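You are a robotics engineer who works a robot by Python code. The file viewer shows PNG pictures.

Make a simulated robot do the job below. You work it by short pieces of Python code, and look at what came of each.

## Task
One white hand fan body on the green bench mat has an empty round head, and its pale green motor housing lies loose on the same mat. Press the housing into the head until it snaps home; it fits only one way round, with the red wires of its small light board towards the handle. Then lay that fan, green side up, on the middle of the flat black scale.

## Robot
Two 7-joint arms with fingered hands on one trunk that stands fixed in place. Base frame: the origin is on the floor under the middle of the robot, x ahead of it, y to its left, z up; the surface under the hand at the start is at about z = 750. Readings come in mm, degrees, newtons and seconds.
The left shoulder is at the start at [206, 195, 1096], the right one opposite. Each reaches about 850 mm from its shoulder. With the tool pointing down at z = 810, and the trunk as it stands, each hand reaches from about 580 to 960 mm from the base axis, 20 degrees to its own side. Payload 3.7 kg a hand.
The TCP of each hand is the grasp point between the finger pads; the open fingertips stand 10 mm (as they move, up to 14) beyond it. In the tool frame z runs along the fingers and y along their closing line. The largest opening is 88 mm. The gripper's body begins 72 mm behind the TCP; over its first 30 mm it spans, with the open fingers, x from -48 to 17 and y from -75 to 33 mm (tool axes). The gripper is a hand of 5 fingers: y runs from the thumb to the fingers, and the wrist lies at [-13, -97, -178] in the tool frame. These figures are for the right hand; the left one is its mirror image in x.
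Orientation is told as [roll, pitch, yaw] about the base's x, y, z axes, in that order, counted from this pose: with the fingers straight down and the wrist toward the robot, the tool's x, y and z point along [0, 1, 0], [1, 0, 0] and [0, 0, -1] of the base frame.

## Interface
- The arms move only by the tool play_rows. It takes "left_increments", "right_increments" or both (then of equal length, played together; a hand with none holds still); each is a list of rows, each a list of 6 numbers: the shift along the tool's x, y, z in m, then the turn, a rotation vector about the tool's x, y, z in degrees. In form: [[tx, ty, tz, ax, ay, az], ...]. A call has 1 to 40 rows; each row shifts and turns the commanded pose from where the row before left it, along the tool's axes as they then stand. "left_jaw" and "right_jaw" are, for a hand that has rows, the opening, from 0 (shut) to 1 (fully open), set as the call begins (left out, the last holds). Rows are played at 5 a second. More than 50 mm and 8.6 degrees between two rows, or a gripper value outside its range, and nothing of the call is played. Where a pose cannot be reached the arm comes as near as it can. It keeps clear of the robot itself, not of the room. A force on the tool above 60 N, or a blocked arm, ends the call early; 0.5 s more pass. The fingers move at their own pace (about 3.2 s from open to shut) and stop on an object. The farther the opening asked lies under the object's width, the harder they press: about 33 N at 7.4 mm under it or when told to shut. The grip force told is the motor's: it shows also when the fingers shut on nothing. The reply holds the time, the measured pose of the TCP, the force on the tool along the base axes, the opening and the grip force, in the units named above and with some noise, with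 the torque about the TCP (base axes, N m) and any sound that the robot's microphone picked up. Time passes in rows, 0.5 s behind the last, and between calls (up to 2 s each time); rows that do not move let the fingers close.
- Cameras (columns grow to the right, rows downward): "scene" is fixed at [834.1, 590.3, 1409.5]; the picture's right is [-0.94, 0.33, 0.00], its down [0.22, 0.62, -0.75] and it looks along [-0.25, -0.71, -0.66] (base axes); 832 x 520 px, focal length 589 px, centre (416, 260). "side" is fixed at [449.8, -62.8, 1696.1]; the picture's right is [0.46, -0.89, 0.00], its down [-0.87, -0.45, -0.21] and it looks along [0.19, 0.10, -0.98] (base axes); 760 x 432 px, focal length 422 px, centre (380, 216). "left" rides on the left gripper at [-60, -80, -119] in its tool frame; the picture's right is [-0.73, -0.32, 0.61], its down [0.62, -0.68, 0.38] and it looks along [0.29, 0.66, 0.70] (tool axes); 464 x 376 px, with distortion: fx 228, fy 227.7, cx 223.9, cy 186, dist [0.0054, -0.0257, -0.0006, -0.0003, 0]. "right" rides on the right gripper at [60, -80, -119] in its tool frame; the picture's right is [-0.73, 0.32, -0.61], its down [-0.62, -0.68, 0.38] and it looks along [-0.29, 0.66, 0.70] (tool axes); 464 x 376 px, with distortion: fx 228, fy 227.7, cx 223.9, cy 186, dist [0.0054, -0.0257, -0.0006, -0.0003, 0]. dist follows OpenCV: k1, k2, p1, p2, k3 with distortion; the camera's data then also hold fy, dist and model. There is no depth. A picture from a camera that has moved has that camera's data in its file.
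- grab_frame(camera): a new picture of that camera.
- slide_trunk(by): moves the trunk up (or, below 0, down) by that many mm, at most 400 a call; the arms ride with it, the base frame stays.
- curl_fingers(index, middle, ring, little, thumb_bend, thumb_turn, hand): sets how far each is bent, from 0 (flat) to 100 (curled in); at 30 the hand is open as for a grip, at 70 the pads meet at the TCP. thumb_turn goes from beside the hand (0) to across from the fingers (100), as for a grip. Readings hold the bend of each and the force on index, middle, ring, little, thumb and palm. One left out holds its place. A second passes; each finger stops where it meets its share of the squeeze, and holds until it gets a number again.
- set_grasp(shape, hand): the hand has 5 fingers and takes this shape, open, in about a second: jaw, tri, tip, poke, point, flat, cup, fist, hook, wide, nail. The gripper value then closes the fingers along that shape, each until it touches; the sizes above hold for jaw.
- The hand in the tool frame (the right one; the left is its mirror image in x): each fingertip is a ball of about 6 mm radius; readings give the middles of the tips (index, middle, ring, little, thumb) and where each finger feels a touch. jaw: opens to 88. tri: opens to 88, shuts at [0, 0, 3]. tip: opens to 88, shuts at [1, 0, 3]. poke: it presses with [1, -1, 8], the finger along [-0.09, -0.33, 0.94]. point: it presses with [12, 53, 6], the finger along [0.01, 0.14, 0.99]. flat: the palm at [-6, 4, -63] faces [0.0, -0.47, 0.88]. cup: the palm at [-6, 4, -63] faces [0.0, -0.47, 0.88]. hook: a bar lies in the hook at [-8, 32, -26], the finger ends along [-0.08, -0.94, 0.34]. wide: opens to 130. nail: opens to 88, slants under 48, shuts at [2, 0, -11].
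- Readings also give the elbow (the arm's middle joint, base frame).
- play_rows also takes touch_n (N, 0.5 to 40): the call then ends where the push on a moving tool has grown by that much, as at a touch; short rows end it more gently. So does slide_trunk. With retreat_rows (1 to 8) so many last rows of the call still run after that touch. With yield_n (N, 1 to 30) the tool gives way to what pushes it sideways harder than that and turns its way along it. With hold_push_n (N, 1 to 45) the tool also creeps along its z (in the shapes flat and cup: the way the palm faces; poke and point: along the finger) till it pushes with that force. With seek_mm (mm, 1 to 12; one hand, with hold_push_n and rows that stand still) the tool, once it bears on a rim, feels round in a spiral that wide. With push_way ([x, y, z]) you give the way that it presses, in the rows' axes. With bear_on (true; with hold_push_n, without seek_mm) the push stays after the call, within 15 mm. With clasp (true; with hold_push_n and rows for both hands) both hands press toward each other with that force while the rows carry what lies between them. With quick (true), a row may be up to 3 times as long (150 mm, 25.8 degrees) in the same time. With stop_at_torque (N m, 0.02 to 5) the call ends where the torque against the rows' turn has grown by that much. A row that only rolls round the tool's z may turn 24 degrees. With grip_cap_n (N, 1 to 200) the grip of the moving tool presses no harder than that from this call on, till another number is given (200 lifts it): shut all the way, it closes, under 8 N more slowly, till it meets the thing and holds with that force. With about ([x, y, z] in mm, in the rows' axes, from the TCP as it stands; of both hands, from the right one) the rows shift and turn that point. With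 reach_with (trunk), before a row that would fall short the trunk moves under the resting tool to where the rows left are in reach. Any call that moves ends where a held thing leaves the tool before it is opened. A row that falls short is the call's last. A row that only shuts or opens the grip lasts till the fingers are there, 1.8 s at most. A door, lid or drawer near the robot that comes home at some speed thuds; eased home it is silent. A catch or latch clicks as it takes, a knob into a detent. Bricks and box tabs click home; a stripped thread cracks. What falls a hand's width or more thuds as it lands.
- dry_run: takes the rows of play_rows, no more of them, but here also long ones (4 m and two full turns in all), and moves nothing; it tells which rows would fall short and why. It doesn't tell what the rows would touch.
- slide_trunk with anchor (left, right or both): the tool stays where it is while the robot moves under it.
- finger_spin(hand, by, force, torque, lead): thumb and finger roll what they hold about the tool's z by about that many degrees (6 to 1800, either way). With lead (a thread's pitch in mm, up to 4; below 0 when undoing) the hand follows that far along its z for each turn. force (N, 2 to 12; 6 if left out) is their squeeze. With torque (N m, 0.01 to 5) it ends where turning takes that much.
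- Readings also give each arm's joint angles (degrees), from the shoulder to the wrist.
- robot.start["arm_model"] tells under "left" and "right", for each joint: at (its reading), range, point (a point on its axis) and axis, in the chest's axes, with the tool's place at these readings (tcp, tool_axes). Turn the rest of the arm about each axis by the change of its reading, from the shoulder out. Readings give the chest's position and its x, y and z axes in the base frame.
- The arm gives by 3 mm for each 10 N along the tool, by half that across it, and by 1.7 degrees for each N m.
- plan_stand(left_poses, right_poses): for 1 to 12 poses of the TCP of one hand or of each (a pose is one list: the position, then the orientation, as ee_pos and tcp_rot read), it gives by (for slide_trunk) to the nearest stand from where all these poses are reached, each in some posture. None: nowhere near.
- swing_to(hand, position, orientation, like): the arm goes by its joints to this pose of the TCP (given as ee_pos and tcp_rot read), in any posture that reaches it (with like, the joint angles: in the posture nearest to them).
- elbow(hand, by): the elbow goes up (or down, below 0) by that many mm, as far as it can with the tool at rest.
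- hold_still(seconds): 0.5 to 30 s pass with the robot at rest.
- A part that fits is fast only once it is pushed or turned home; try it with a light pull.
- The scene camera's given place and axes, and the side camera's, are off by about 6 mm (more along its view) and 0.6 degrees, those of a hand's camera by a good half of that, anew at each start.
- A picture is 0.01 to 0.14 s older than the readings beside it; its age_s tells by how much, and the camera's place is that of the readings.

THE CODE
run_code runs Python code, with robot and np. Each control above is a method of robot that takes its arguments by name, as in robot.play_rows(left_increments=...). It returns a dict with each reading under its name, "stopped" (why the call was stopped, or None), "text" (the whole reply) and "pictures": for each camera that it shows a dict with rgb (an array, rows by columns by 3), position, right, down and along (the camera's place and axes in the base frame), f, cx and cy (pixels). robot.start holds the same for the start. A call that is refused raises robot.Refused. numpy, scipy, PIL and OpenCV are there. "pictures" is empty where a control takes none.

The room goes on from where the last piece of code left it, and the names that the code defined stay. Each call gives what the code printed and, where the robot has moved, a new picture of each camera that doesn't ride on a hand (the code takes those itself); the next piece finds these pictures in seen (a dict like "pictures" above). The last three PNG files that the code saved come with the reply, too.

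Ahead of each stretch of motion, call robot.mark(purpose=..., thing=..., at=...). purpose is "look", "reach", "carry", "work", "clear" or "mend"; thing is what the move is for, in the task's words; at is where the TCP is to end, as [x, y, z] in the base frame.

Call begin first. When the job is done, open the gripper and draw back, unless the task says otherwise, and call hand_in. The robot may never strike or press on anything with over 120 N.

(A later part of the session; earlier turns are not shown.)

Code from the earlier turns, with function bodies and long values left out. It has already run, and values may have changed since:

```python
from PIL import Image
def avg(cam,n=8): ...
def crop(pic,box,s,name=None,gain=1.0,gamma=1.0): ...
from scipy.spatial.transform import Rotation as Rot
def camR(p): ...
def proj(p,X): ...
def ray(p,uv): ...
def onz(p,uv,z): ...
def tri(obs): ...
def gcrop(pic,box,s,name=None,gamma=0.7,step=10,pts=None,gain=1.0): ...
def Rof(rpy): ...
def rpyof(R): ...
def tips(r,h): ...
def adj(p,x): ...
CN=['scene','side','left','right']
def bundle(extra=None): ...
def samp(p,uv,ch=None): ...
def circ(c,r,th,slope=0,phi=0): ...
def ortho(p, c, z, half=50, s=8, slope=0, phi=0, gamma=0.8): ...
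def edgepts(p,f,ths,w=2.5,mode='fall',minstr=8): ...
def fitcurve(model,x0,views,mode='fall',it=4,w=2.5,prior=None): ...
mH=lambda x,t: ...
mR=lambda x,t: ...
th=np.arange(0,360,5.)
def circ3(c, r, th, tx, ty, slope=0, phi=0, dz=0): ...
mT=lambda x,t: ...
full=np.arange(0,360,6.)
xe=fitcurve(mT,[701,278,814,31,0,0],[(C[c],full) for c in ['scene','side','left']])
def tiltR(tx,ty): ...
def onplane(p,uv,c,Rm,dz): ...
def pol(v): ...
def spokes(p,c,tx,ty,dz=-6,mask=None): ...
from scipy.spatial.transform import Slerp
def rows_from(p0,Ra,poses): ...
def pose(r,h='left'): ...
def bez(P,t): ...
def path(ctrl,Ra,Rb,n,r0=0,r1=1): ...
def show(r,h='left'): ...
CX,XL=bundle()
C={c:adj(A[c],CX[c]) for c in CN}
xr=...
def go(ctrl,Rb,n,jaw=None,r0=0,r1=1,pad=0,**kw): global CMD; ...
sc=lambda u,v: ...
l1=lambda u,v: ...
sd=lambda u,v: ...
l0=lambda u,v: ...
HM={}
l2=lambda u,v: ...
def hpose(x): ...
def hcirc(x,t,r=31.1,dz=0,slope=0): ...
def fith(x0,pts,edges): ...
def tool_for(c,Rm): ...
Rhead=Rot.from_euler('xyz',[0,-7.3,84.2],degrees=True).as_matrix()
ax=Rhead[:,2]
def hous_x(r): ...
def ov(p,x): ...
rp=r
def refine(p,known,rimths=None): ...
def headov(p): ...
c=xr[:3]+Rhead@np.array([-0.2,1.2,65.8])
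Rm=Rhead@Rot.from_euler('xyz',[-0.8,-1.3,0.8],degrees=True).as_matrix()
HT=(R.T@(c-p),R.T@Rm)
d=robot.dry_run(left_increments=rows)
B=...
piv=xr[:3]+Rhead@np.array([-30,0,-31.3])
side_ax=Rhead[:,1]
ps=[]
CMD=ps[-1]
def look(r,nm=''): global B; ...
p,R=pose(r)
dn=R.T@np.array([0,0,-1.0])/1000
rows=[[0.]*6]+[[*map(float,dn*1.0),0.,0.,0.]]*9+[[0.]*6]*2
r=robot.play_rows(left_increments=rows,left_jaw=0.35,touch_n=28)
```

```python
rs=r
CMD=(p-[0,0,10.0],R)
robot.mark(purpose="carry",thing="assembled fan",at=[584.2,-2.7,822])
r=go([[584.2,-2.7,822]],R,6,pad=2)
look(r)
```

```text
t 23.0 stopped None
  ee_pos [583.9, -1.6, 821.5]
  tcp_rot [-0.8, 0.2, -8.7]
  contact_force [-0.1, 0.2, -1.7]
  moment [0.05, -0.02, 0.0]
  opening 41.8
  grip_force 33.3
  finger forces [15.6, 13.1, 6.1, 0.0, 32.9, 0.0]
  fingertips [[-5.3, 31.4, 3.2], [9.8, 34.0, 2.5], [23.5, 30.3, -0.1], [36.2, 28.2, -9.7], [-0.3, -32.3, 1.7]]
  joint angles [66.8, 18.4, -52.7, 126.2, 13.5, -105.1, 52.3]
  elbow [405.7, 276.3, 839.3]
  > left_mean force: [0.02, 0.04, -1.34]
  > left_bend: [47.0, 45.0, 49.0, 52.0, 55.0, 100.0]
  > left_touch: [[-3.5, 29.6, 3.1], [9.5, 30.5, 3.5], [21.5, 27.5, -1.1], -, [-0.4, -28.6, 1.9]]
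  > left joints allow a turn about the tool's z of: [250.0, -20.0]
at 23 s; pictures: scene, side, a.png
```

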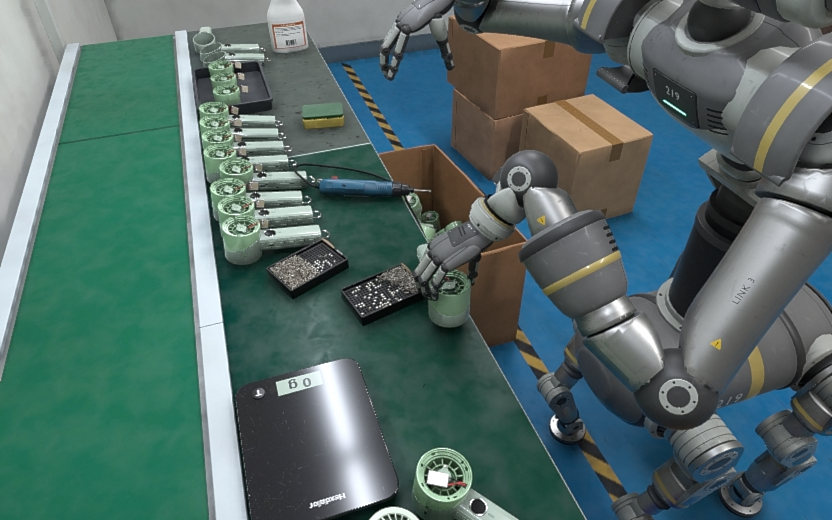

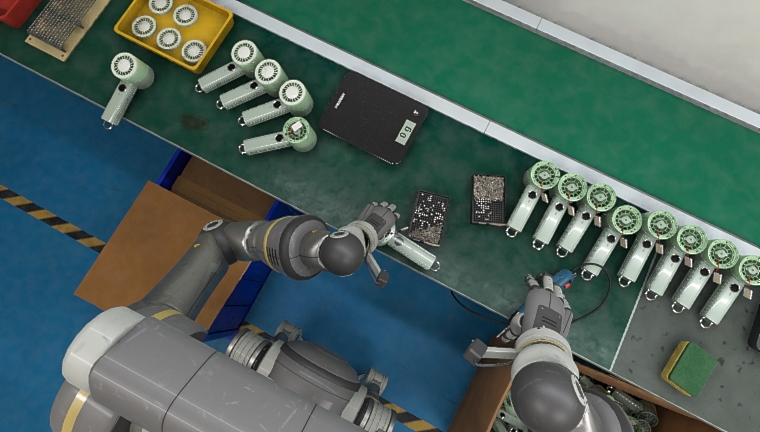

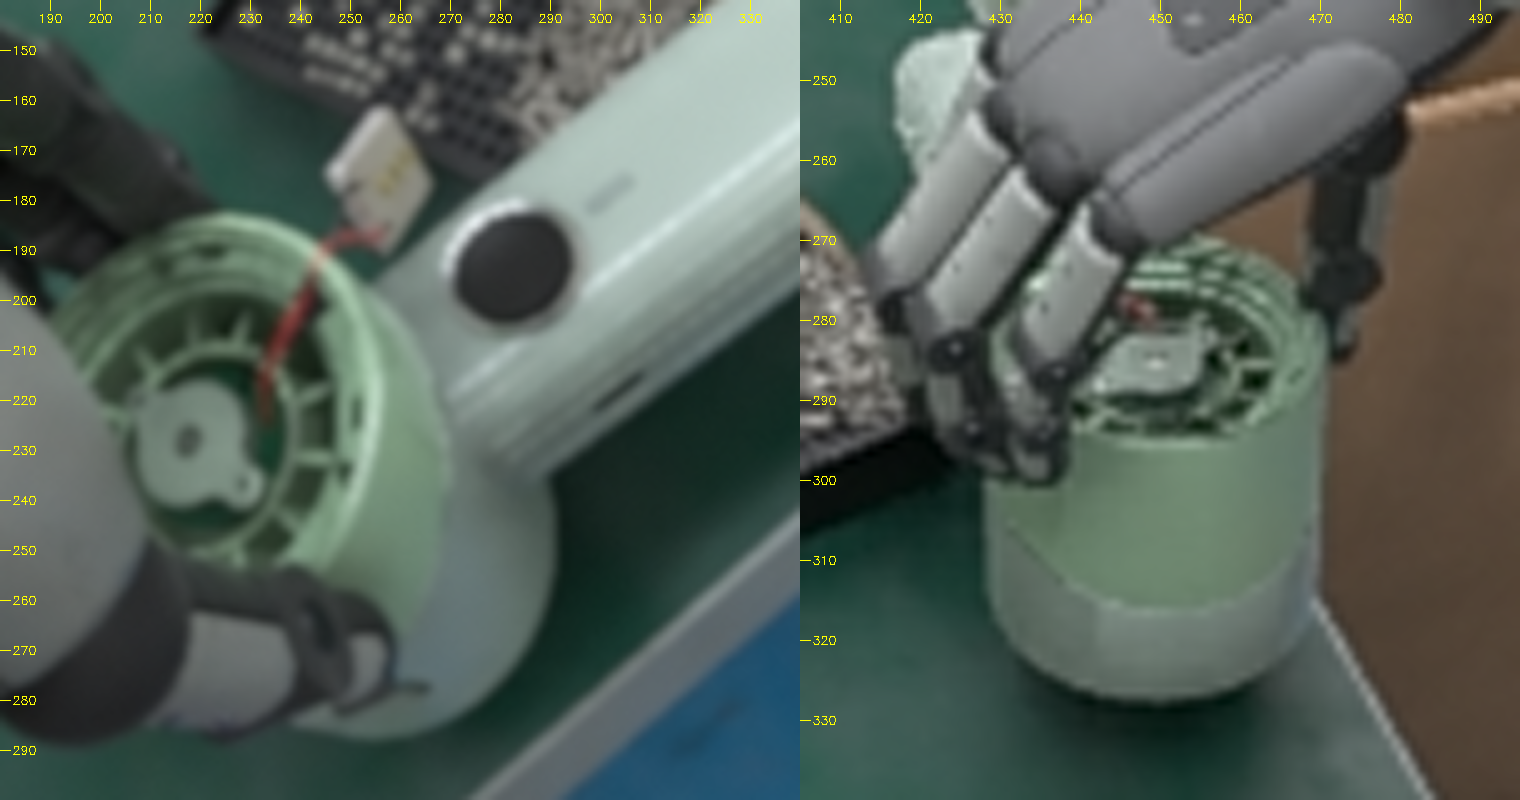

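```python
HM['btn']=np.array([-47.05,0,-20.2])
l5=lambda u,v:(180+u/5,140+v/5)
P5={'mot':l5(188,440),'e1':l5(244,483),'k1':l5(161,267),'k2':l5(210,252),'k3':l5(357,411),'k4':l5(345,471),'bf':l5(379,112),'bn':l5(330,180),'btn':l5(513,267)}
pts=[(B['left'],k,uv) for k,uv in P5.items()]+[(B['scene'],'mot',(405+(1157-800)/8,240+358/8))]
x5=fith(hous_x(r),pts,[(B['left'],np.arange(150,290,8),31.1,0),(B['left'],np.arange(90,160,8),30.8,-59.5),(B['scene'],np.arange(-60,30,10),30.8,-59.5)])
p,R=pose(r); c,Rm=hpose(x5); HT=(R.T@(c-p),R.T@Rm); print(HT[0])
SC=np.array([825.3,148.0,768.3])
Rs=Rot.from_euler('xyz',[0,-7.3,60],degrees=True).as_matrix()
bot=SC+42*np.array([np.cos(np.radians(60)),np.sin(np.radians(60)),0])+[0,0,3.9]
top=bot+59.7*Rs[:,2]
Rs1=Rot.from_euler('xyz',[0,-5.5,60],degrees=True).as_matrix()
pf,Rf=tool_for(top,Rs1); print(pf,rpyof(Rf))
ctrl=[CMD[0]+[0,0,55],pf+[-25,-20,75],pf+[0,0,16]]
ps=path([CMD[0]]+ctrl,CMD[1],Rf,22,0.1,0.95)
d=robot.dry_run(left_increments=rows_from(*CMD,ps)); print(d['text'])
if 'every row is in reach' in d['text'] and abs(x5[4])<10:
    robot.mark(purpose="carry",thing="assembled fan to the middle of the black scale",at=[float(v) for v in pf])
    r=go(ctrl,Rf,22,r0=0.1,r1=0.95)
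    B={c:adj(avg(c,4),CX[c]) for c in CN}
    xc=hous_x(r); print(xc)
    def ov2(p,x):
        c,Rm=hpose(x); return [proj(p,hcirc(x,th)),proj(p,hcirc(x,th,30.8,-59.5)),proj(p,[c+Rm@HM[k] for k in P5])]
    a=gcrop(B['left'],(180,140,340,300),5,gamma=0.9); b=gcrop(B['left'],(180,140,340,300),5,gamma=0.9,pts=ov2(B['left'],xc))
    Image.fromarray(np.hstack([a,b])).save('a.png')
```

```text
housing [587.59   3.12 828.28   0.44  -3.84  85.89] rms 0.4 sd [0.25 0.11 0.29 0.29 0.33 0.34] [18, 9, 9]
[-0.15  0.27 -0.23  0.49  0.38  0.41 -0.51  0.15 -0.16  0.37  0.18 -0.24
  0.35  0.04  0.68 -1.38 -0.77 -0.95 -1.32  0.73]
[ 5.13  2.91 -6.86]
[837.27 175.32 824.47] [  0.89  -0.1  -34.63]
every row is in reach
left fingertips at the last pose, as now bent (base frame): [[860.0, 154.0, 838.0], [871.0, 164.0, 838.0], [875.0, 177.0, 841.0], [881.0, 189.0, 852.0], [812.0, 194.0, 839.0]]
t 27.8 stopped None
  ee_pos [837.4, 175.1, 840.3]
  tcp_rot [1.2, 0.0, -34.6]
  contact_force [-0.6, 1.1, -1.2]
  moment [0.05, -0.04, 0.03]
  opening 41.8
  grip_force 33.1
  finger forces [15.7, 13.5, 5.6, 0.1, 33.1, 0.1]
  fingertips [[-5.3, 31.4, 3.2], [9.8, 34.0, 2.5], [23.5, 30.3, -0.1], [36.2, 28.2, -9.7], [0.4, -31.9, 2.1]]
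  joint angles [87.7, 25.3, -35.2, 68.6, 53.2, -71.9, -14.7]
  elbow [475.9, 323.6, 944.1]
  > left_bend: [47.0, 45.0, 48.0, 52.0, 55.0, 100.0]
  > left_touch: [[-3.9, 28.5, 3.6], [8.6, 30.7, 2.7], [21.1, 27.7, -0.5], -, [1.6, -29.4, 2.3]]
  > left joints allow a turn about the tool's z of: [50.0, -130.0]
[842.63 177.55 847.26   0.07  -5.82  60.02]
at 28 s; pictures: scene, side, a.png
```

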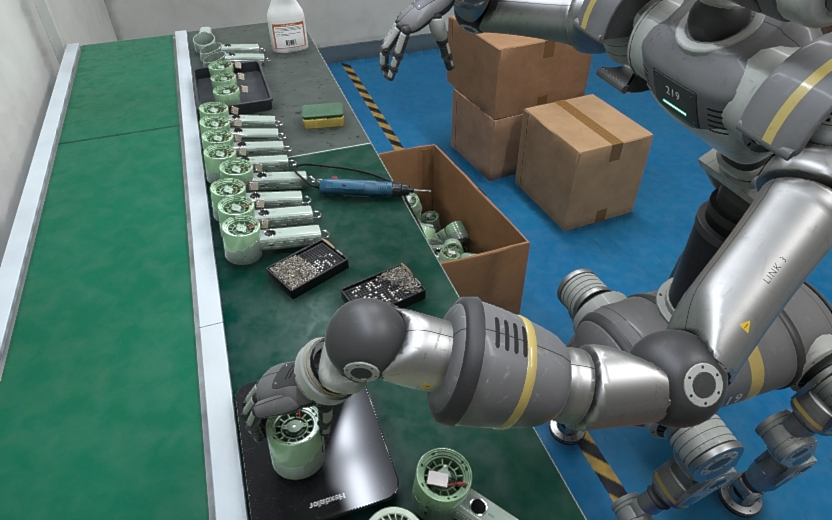

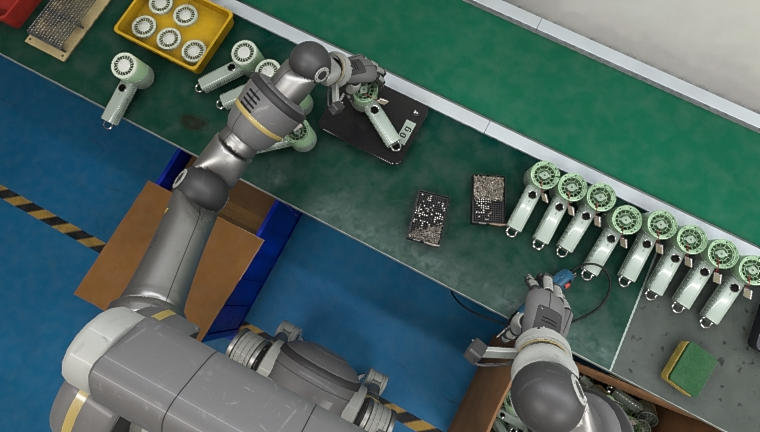

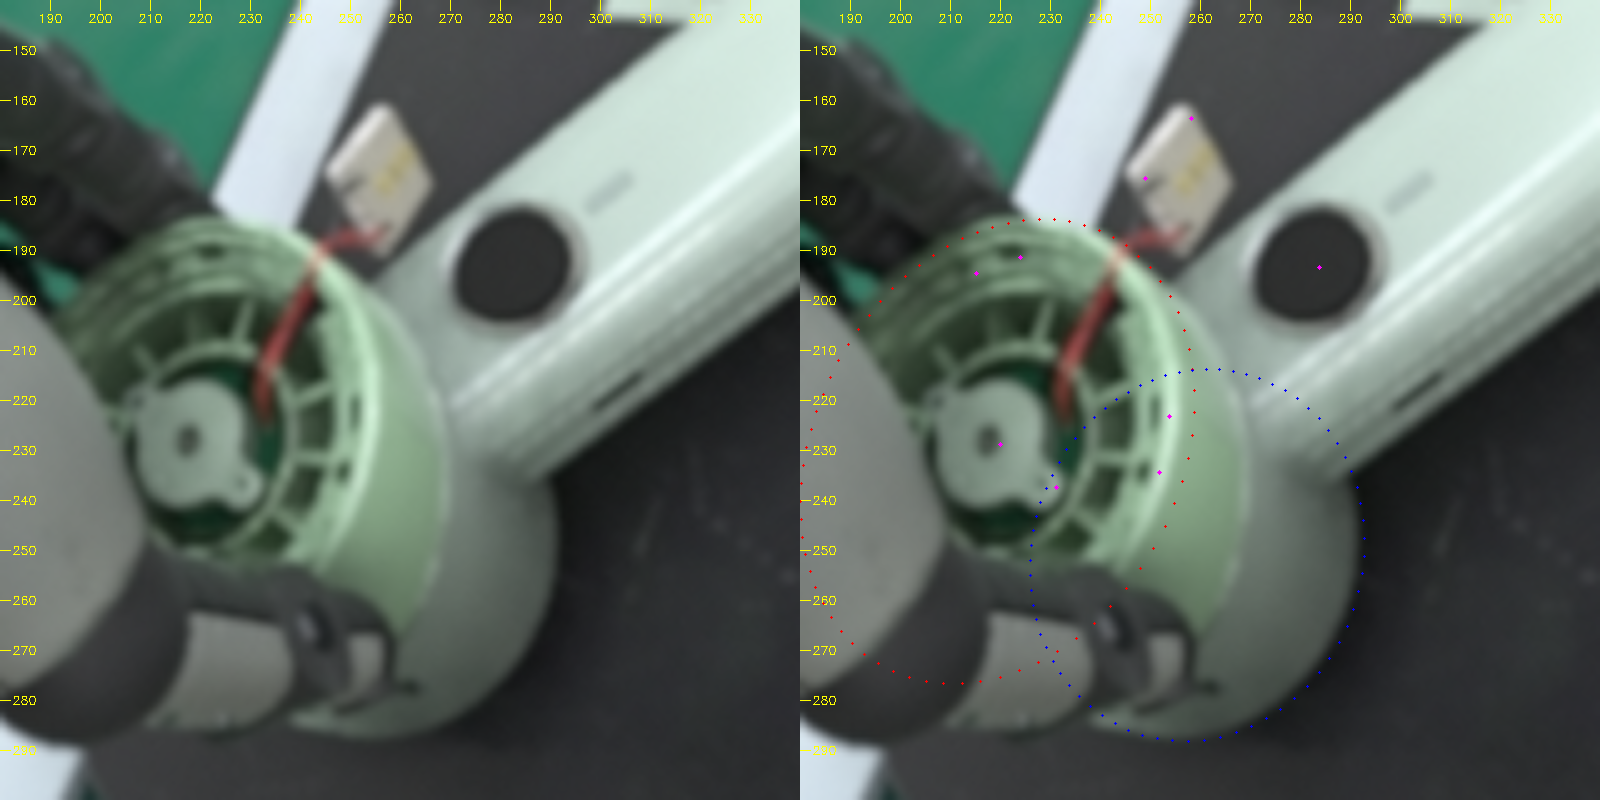

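```python
Rs2=Rot.from_euler('xyz',[0,-6.8,60],degrees=True).as_matrix()
pf,Rf2=tool_for(top,Rs2)
sl=Slerp([0,1],Rot.from_matrix([CMD[1],Rf2]))
hs=[12,8,5,3,1.5,0.5,-0.5,-1.3,-2.1,-2.9]
ps=[(pf+[0,0,h],sl(min(1,(i+1)/3)).as_matrix()) for i,h in enumerate(hs)]
r=robot.play_rows(left_increments=rows_from(*CMD,ps),touch_n=2.5); show(r); CMD=pose(r)
B={c:adj(avg(c,2),CX[c]) for c in CN}
gcrop(B['left'],(150,30,464,330),3,'a.png',gamma=0.8,step=50)
gcrop(B['side'],(310,50,440,175),7,'b.png',gamma=0.7)
```

```text
t 30.1 stopped stopped in row 9 (left hand): the force on the tool changed by as much as was asked; the commanded pose now lies on the row's line, as far along as the tool got
  ee_pos [836.9, 174.7, 825.5]
  tcp_rot [2.4, -0.3, -34.4]
  contact_force [-0.2, -0.7, 0.4]
  moment [0.05, -0.05, 0.04]
  opening 41.8
  grip_force 32.6
  finger forces [15.8, 13.0, 5.7, 0.0, 33.4, 0.0]
  fingertips [[-5.3, 31.4, 3.2], [9.8, 34.0, 2.5], [24.5, 29.7, -0.6], [36.2, 28.2, -9.7], [-0.3, -32.0, 2.1]]
  joint angles [86.2, 25.2, -35.6, 68.6, 51.9, -69.7, -15.1]
  elbow [470.9, 321.2, 934.4]
  > left_bend: [47.0, 45.0, 49.0, 52.0, 55.0, 100.0]
  > left_touch: [[-4.3, 28.9, 3.1], [8.9, 30.6, 2.9], [20.8, 27.1, 0.1], -, [0.1, -28.9, 2.1]]
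  > left joints allow a turn about the tool's z of: [50.0, -130.0]
  > stopped in row 9 (left hand): the force on the tool changed by as much as was asked; the commanded pose now lies on the row's line, as far along as the tool got
at 30 s; pictures: scene, side, a.png, b.png
```

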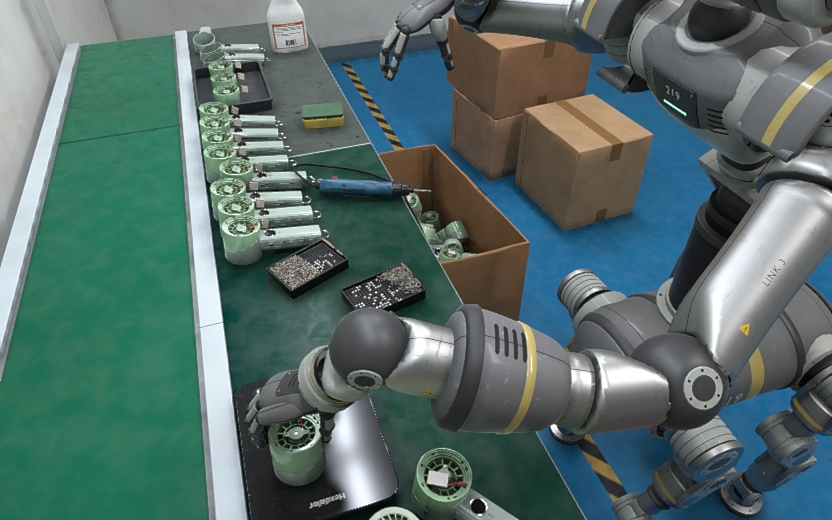

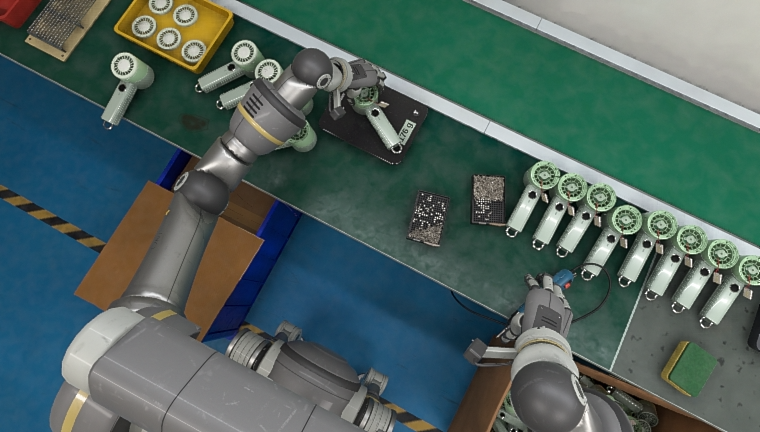

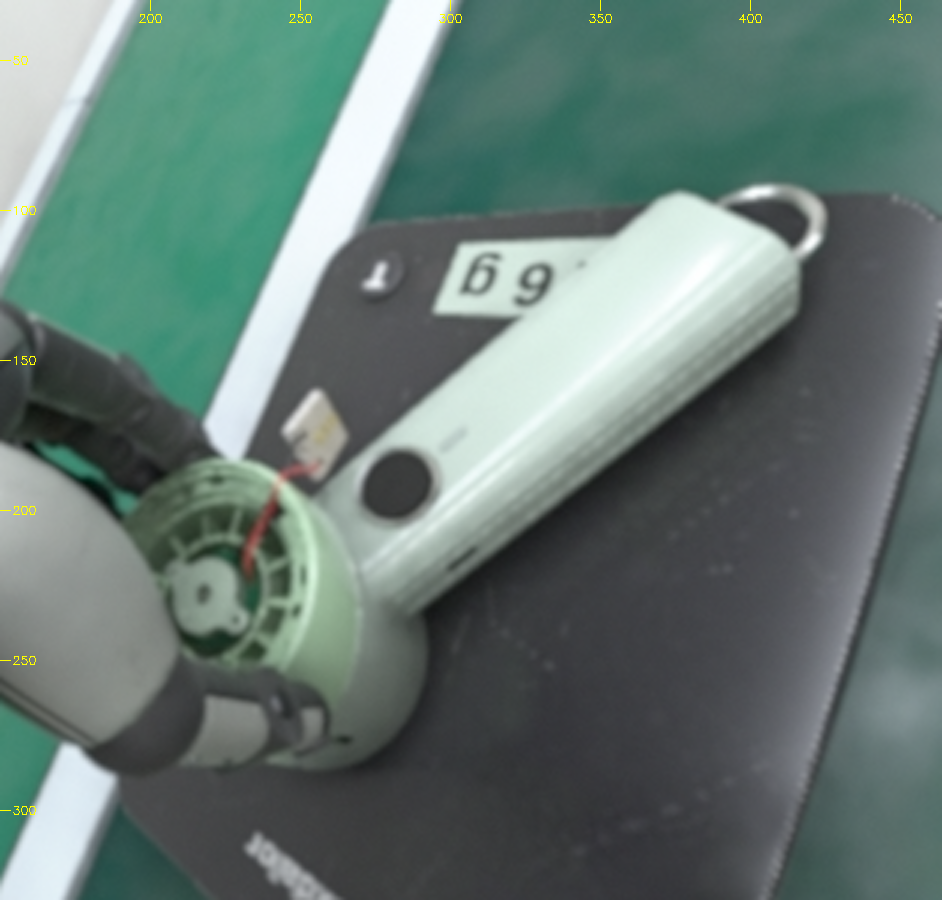

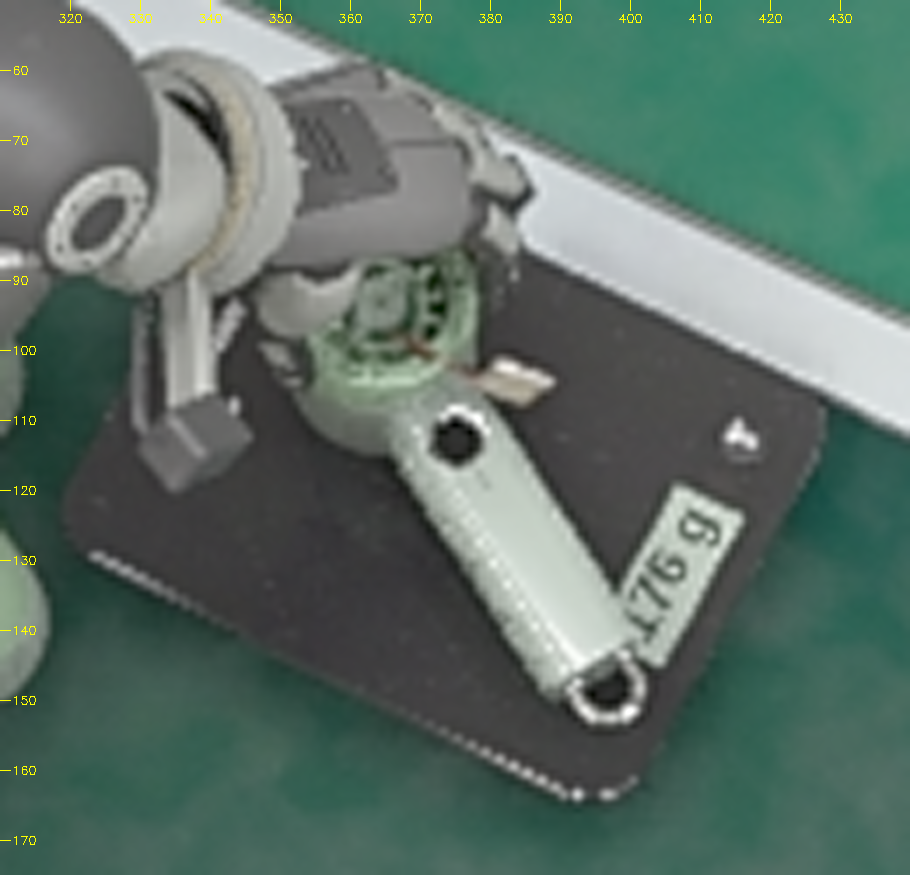

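```python
end=np.array([700,260,960.])
robot.mark(purpose="clear",thing="assembled fan on the scale",at=[float(v) for v in end])
r=robot.play_rows(left_increments=[[0.]*6],left_jaw=1.0); show(r)
if r['left_opening']>72 and max(r['left_finger forces'])<1:
    r=go([CMD[0]+[0,0,70],CMD[0]+[-20,10,125],end],CMD[1],12)
B={c:adj(avg(c,4),CX[c]) for c in CN}
gcrop(B['scene'],(225,345,410,520),5,'a.png',gamma=0.8)
Image.fromarray(np.hstack([ortho(B['side'],SC[:2],785,130,3),ortho(B['scene'],SC[:2],785,130,3)])).save('b.png')
gcrop(B['left'],(200,0,464,240),4,'c.png',gamma=0.8,step=50)
```

```text
t 33.0 stopped None
  ee_pos [836.9, 174.9, 825.4]
  tcp_rot [2.3, -0.5, -34.7]
  contact_force [-0.1, -0.6, 0.5]
  moment [0.02, -0.01, -0.01]
  opening 81.6
  grip_force 0.1
  finger forces [0.1, 0.1, 0.0, 0.0, 0.0, 0.0]
  fingertips [[-5.8, 49.2, 2.4], [10.5, 49.9, 2.3], [23.4, 51.1, -0.5], [35.8, 45.2, -15.5], [-0.2, -49.8, 1.1]]
  joint angles [86.2, 25.2, -35.6, 68.6, 52.0, -69.8, -15.1]
  elbow [470.9, 321.2, 934.4]
  > left_mean force: [-0.01, -0.05, 0.16]
  > left_bend: [30.0, 30.0, 30.0, 33.0, 36.0, 97.0]
  > left joints allow a turn about the tool's z of: [50.0, -130.0]
t 36.0 stopped None
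  ee_pos [700.7, 260.7, 958.7]
  tcp_rot [2.3, -0.2, -34.4]
  contact_force [0.5, 0.1, -0.5]
  moment [0.0, -0.01, -0.01]
  opening 81.7
  grip_force 0.1
  finger forces [0.0, 0.0, 0.0, 0.1, 0.0, 0.0]
  fingertips [[-5.8, 49.2, 2.4], [10.5, 49.9, 2.3], [23.4, 51.1, -0.5], [36.5, 46.7, -16.0], [-0.2, -49.8, 1.1]]
  joint angles [79.4, 47.3, -21.0, 105.2, 66.2, -90.4, -2.9]
  elbow [397.4, 431.5, 955.5]
  > left_bend: [30.0, 30.0, 30.0, 31.0, 36.0, 97.0]
  > left joints allow a turn about the tool's z of: [160.0, -170.0]
at 39 s; pictures: scene, side, a.png, b.png, c.png
```

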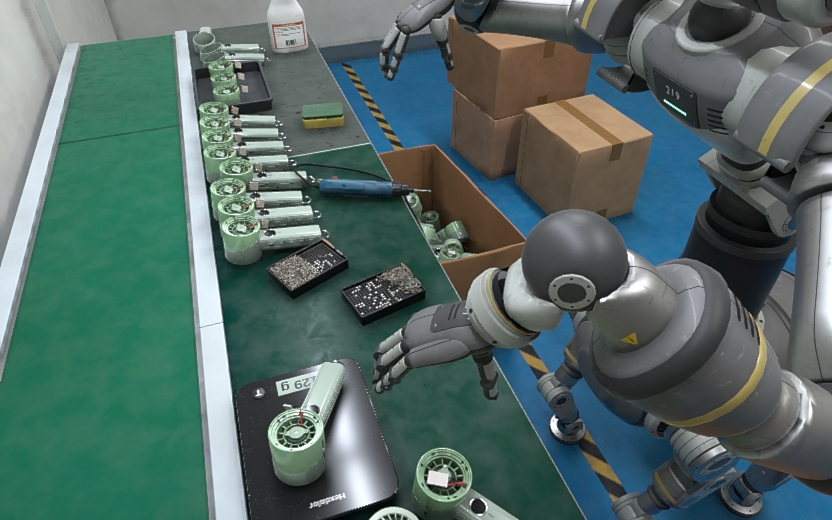

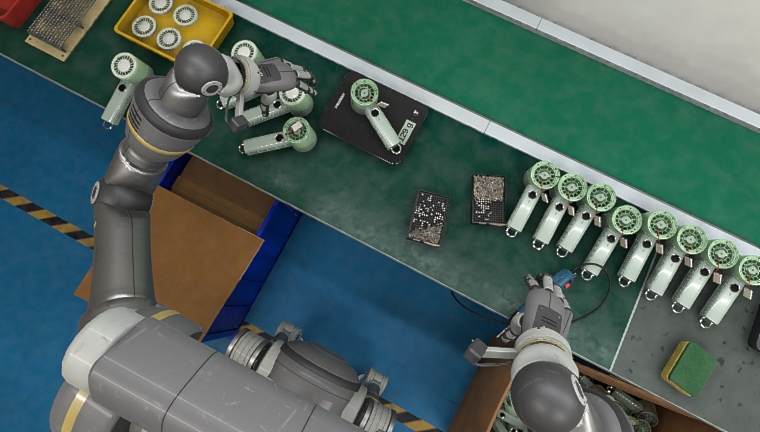

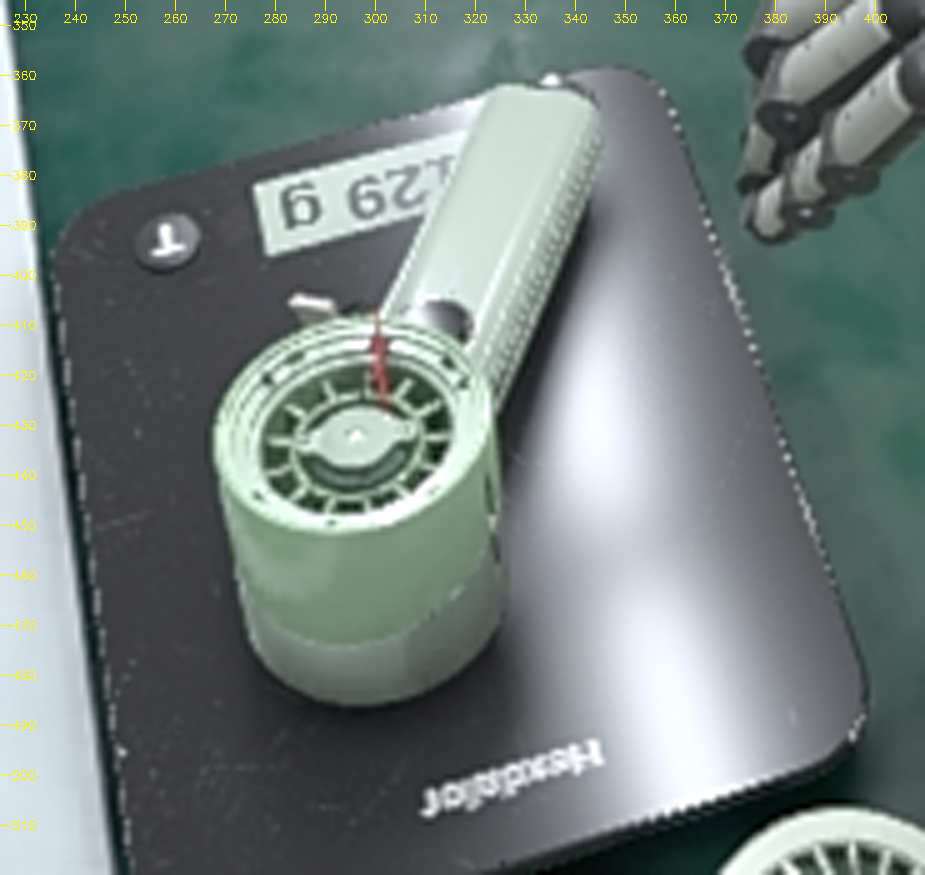

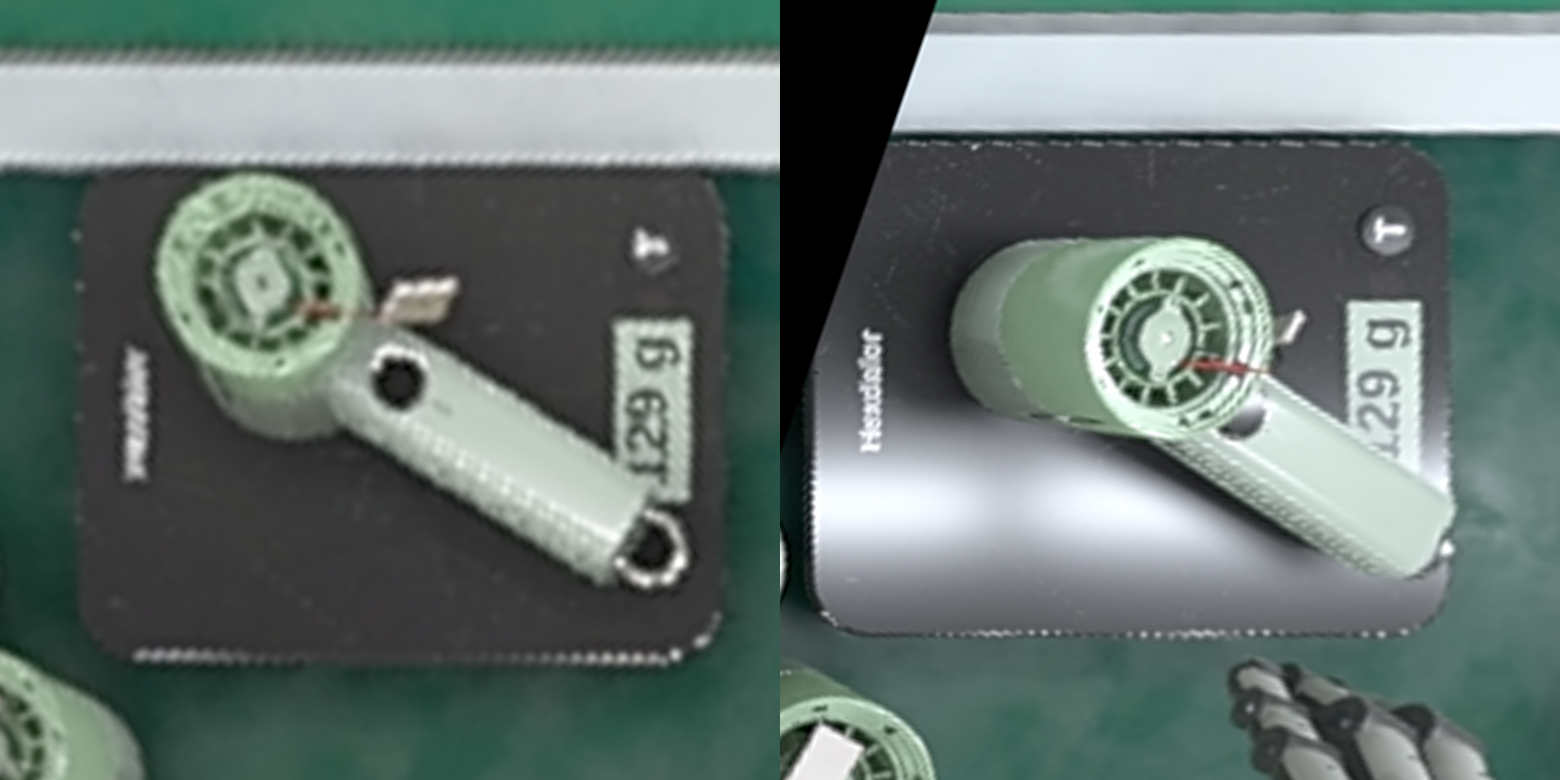

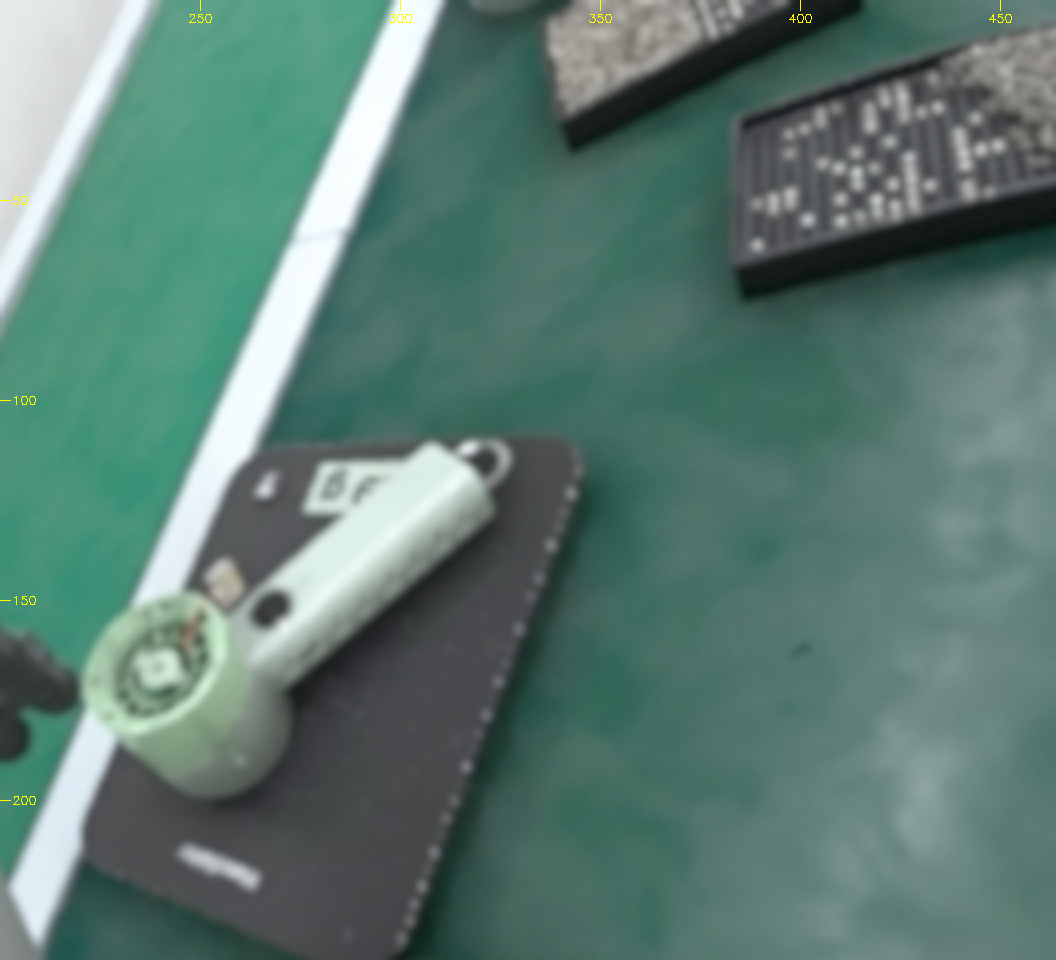

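```python
xf=fitcurve(mT,[*top,31,-3.6,-6.3],[(B[c],full) for c in['scene','side','left']])
xe2=fitcurve(mT,xe+[1.2,.4,.3,0,0,0],[(C[c],full) for c in['scene','side','left']])
print('height over support: mine',xf[2]-SC[2],'finished',xe2[2]-XL['spot'][2])
print('fan middle minus scale middle',(xf[:3]+Rs@np.array([-45,0,-32]))[:2]-SC[:2])
```

```text
fit [841.7  178.71 832.58  30.82  -5.7   -6.26] rms 0.43 [58, 59, 47]
fit [697.77 275.53 814.68  31.06  -5.31   4.79] rms 0.28 [60, 55, 57]
height over support: mine 64.27768714132765 finished 63.59954126261505
fan middle minus scale middle [-3.88 -4.42]
at 39 s; pictures: none, as the robot has not moved
```

Request:
hand_in()

```text
Handed in.
```

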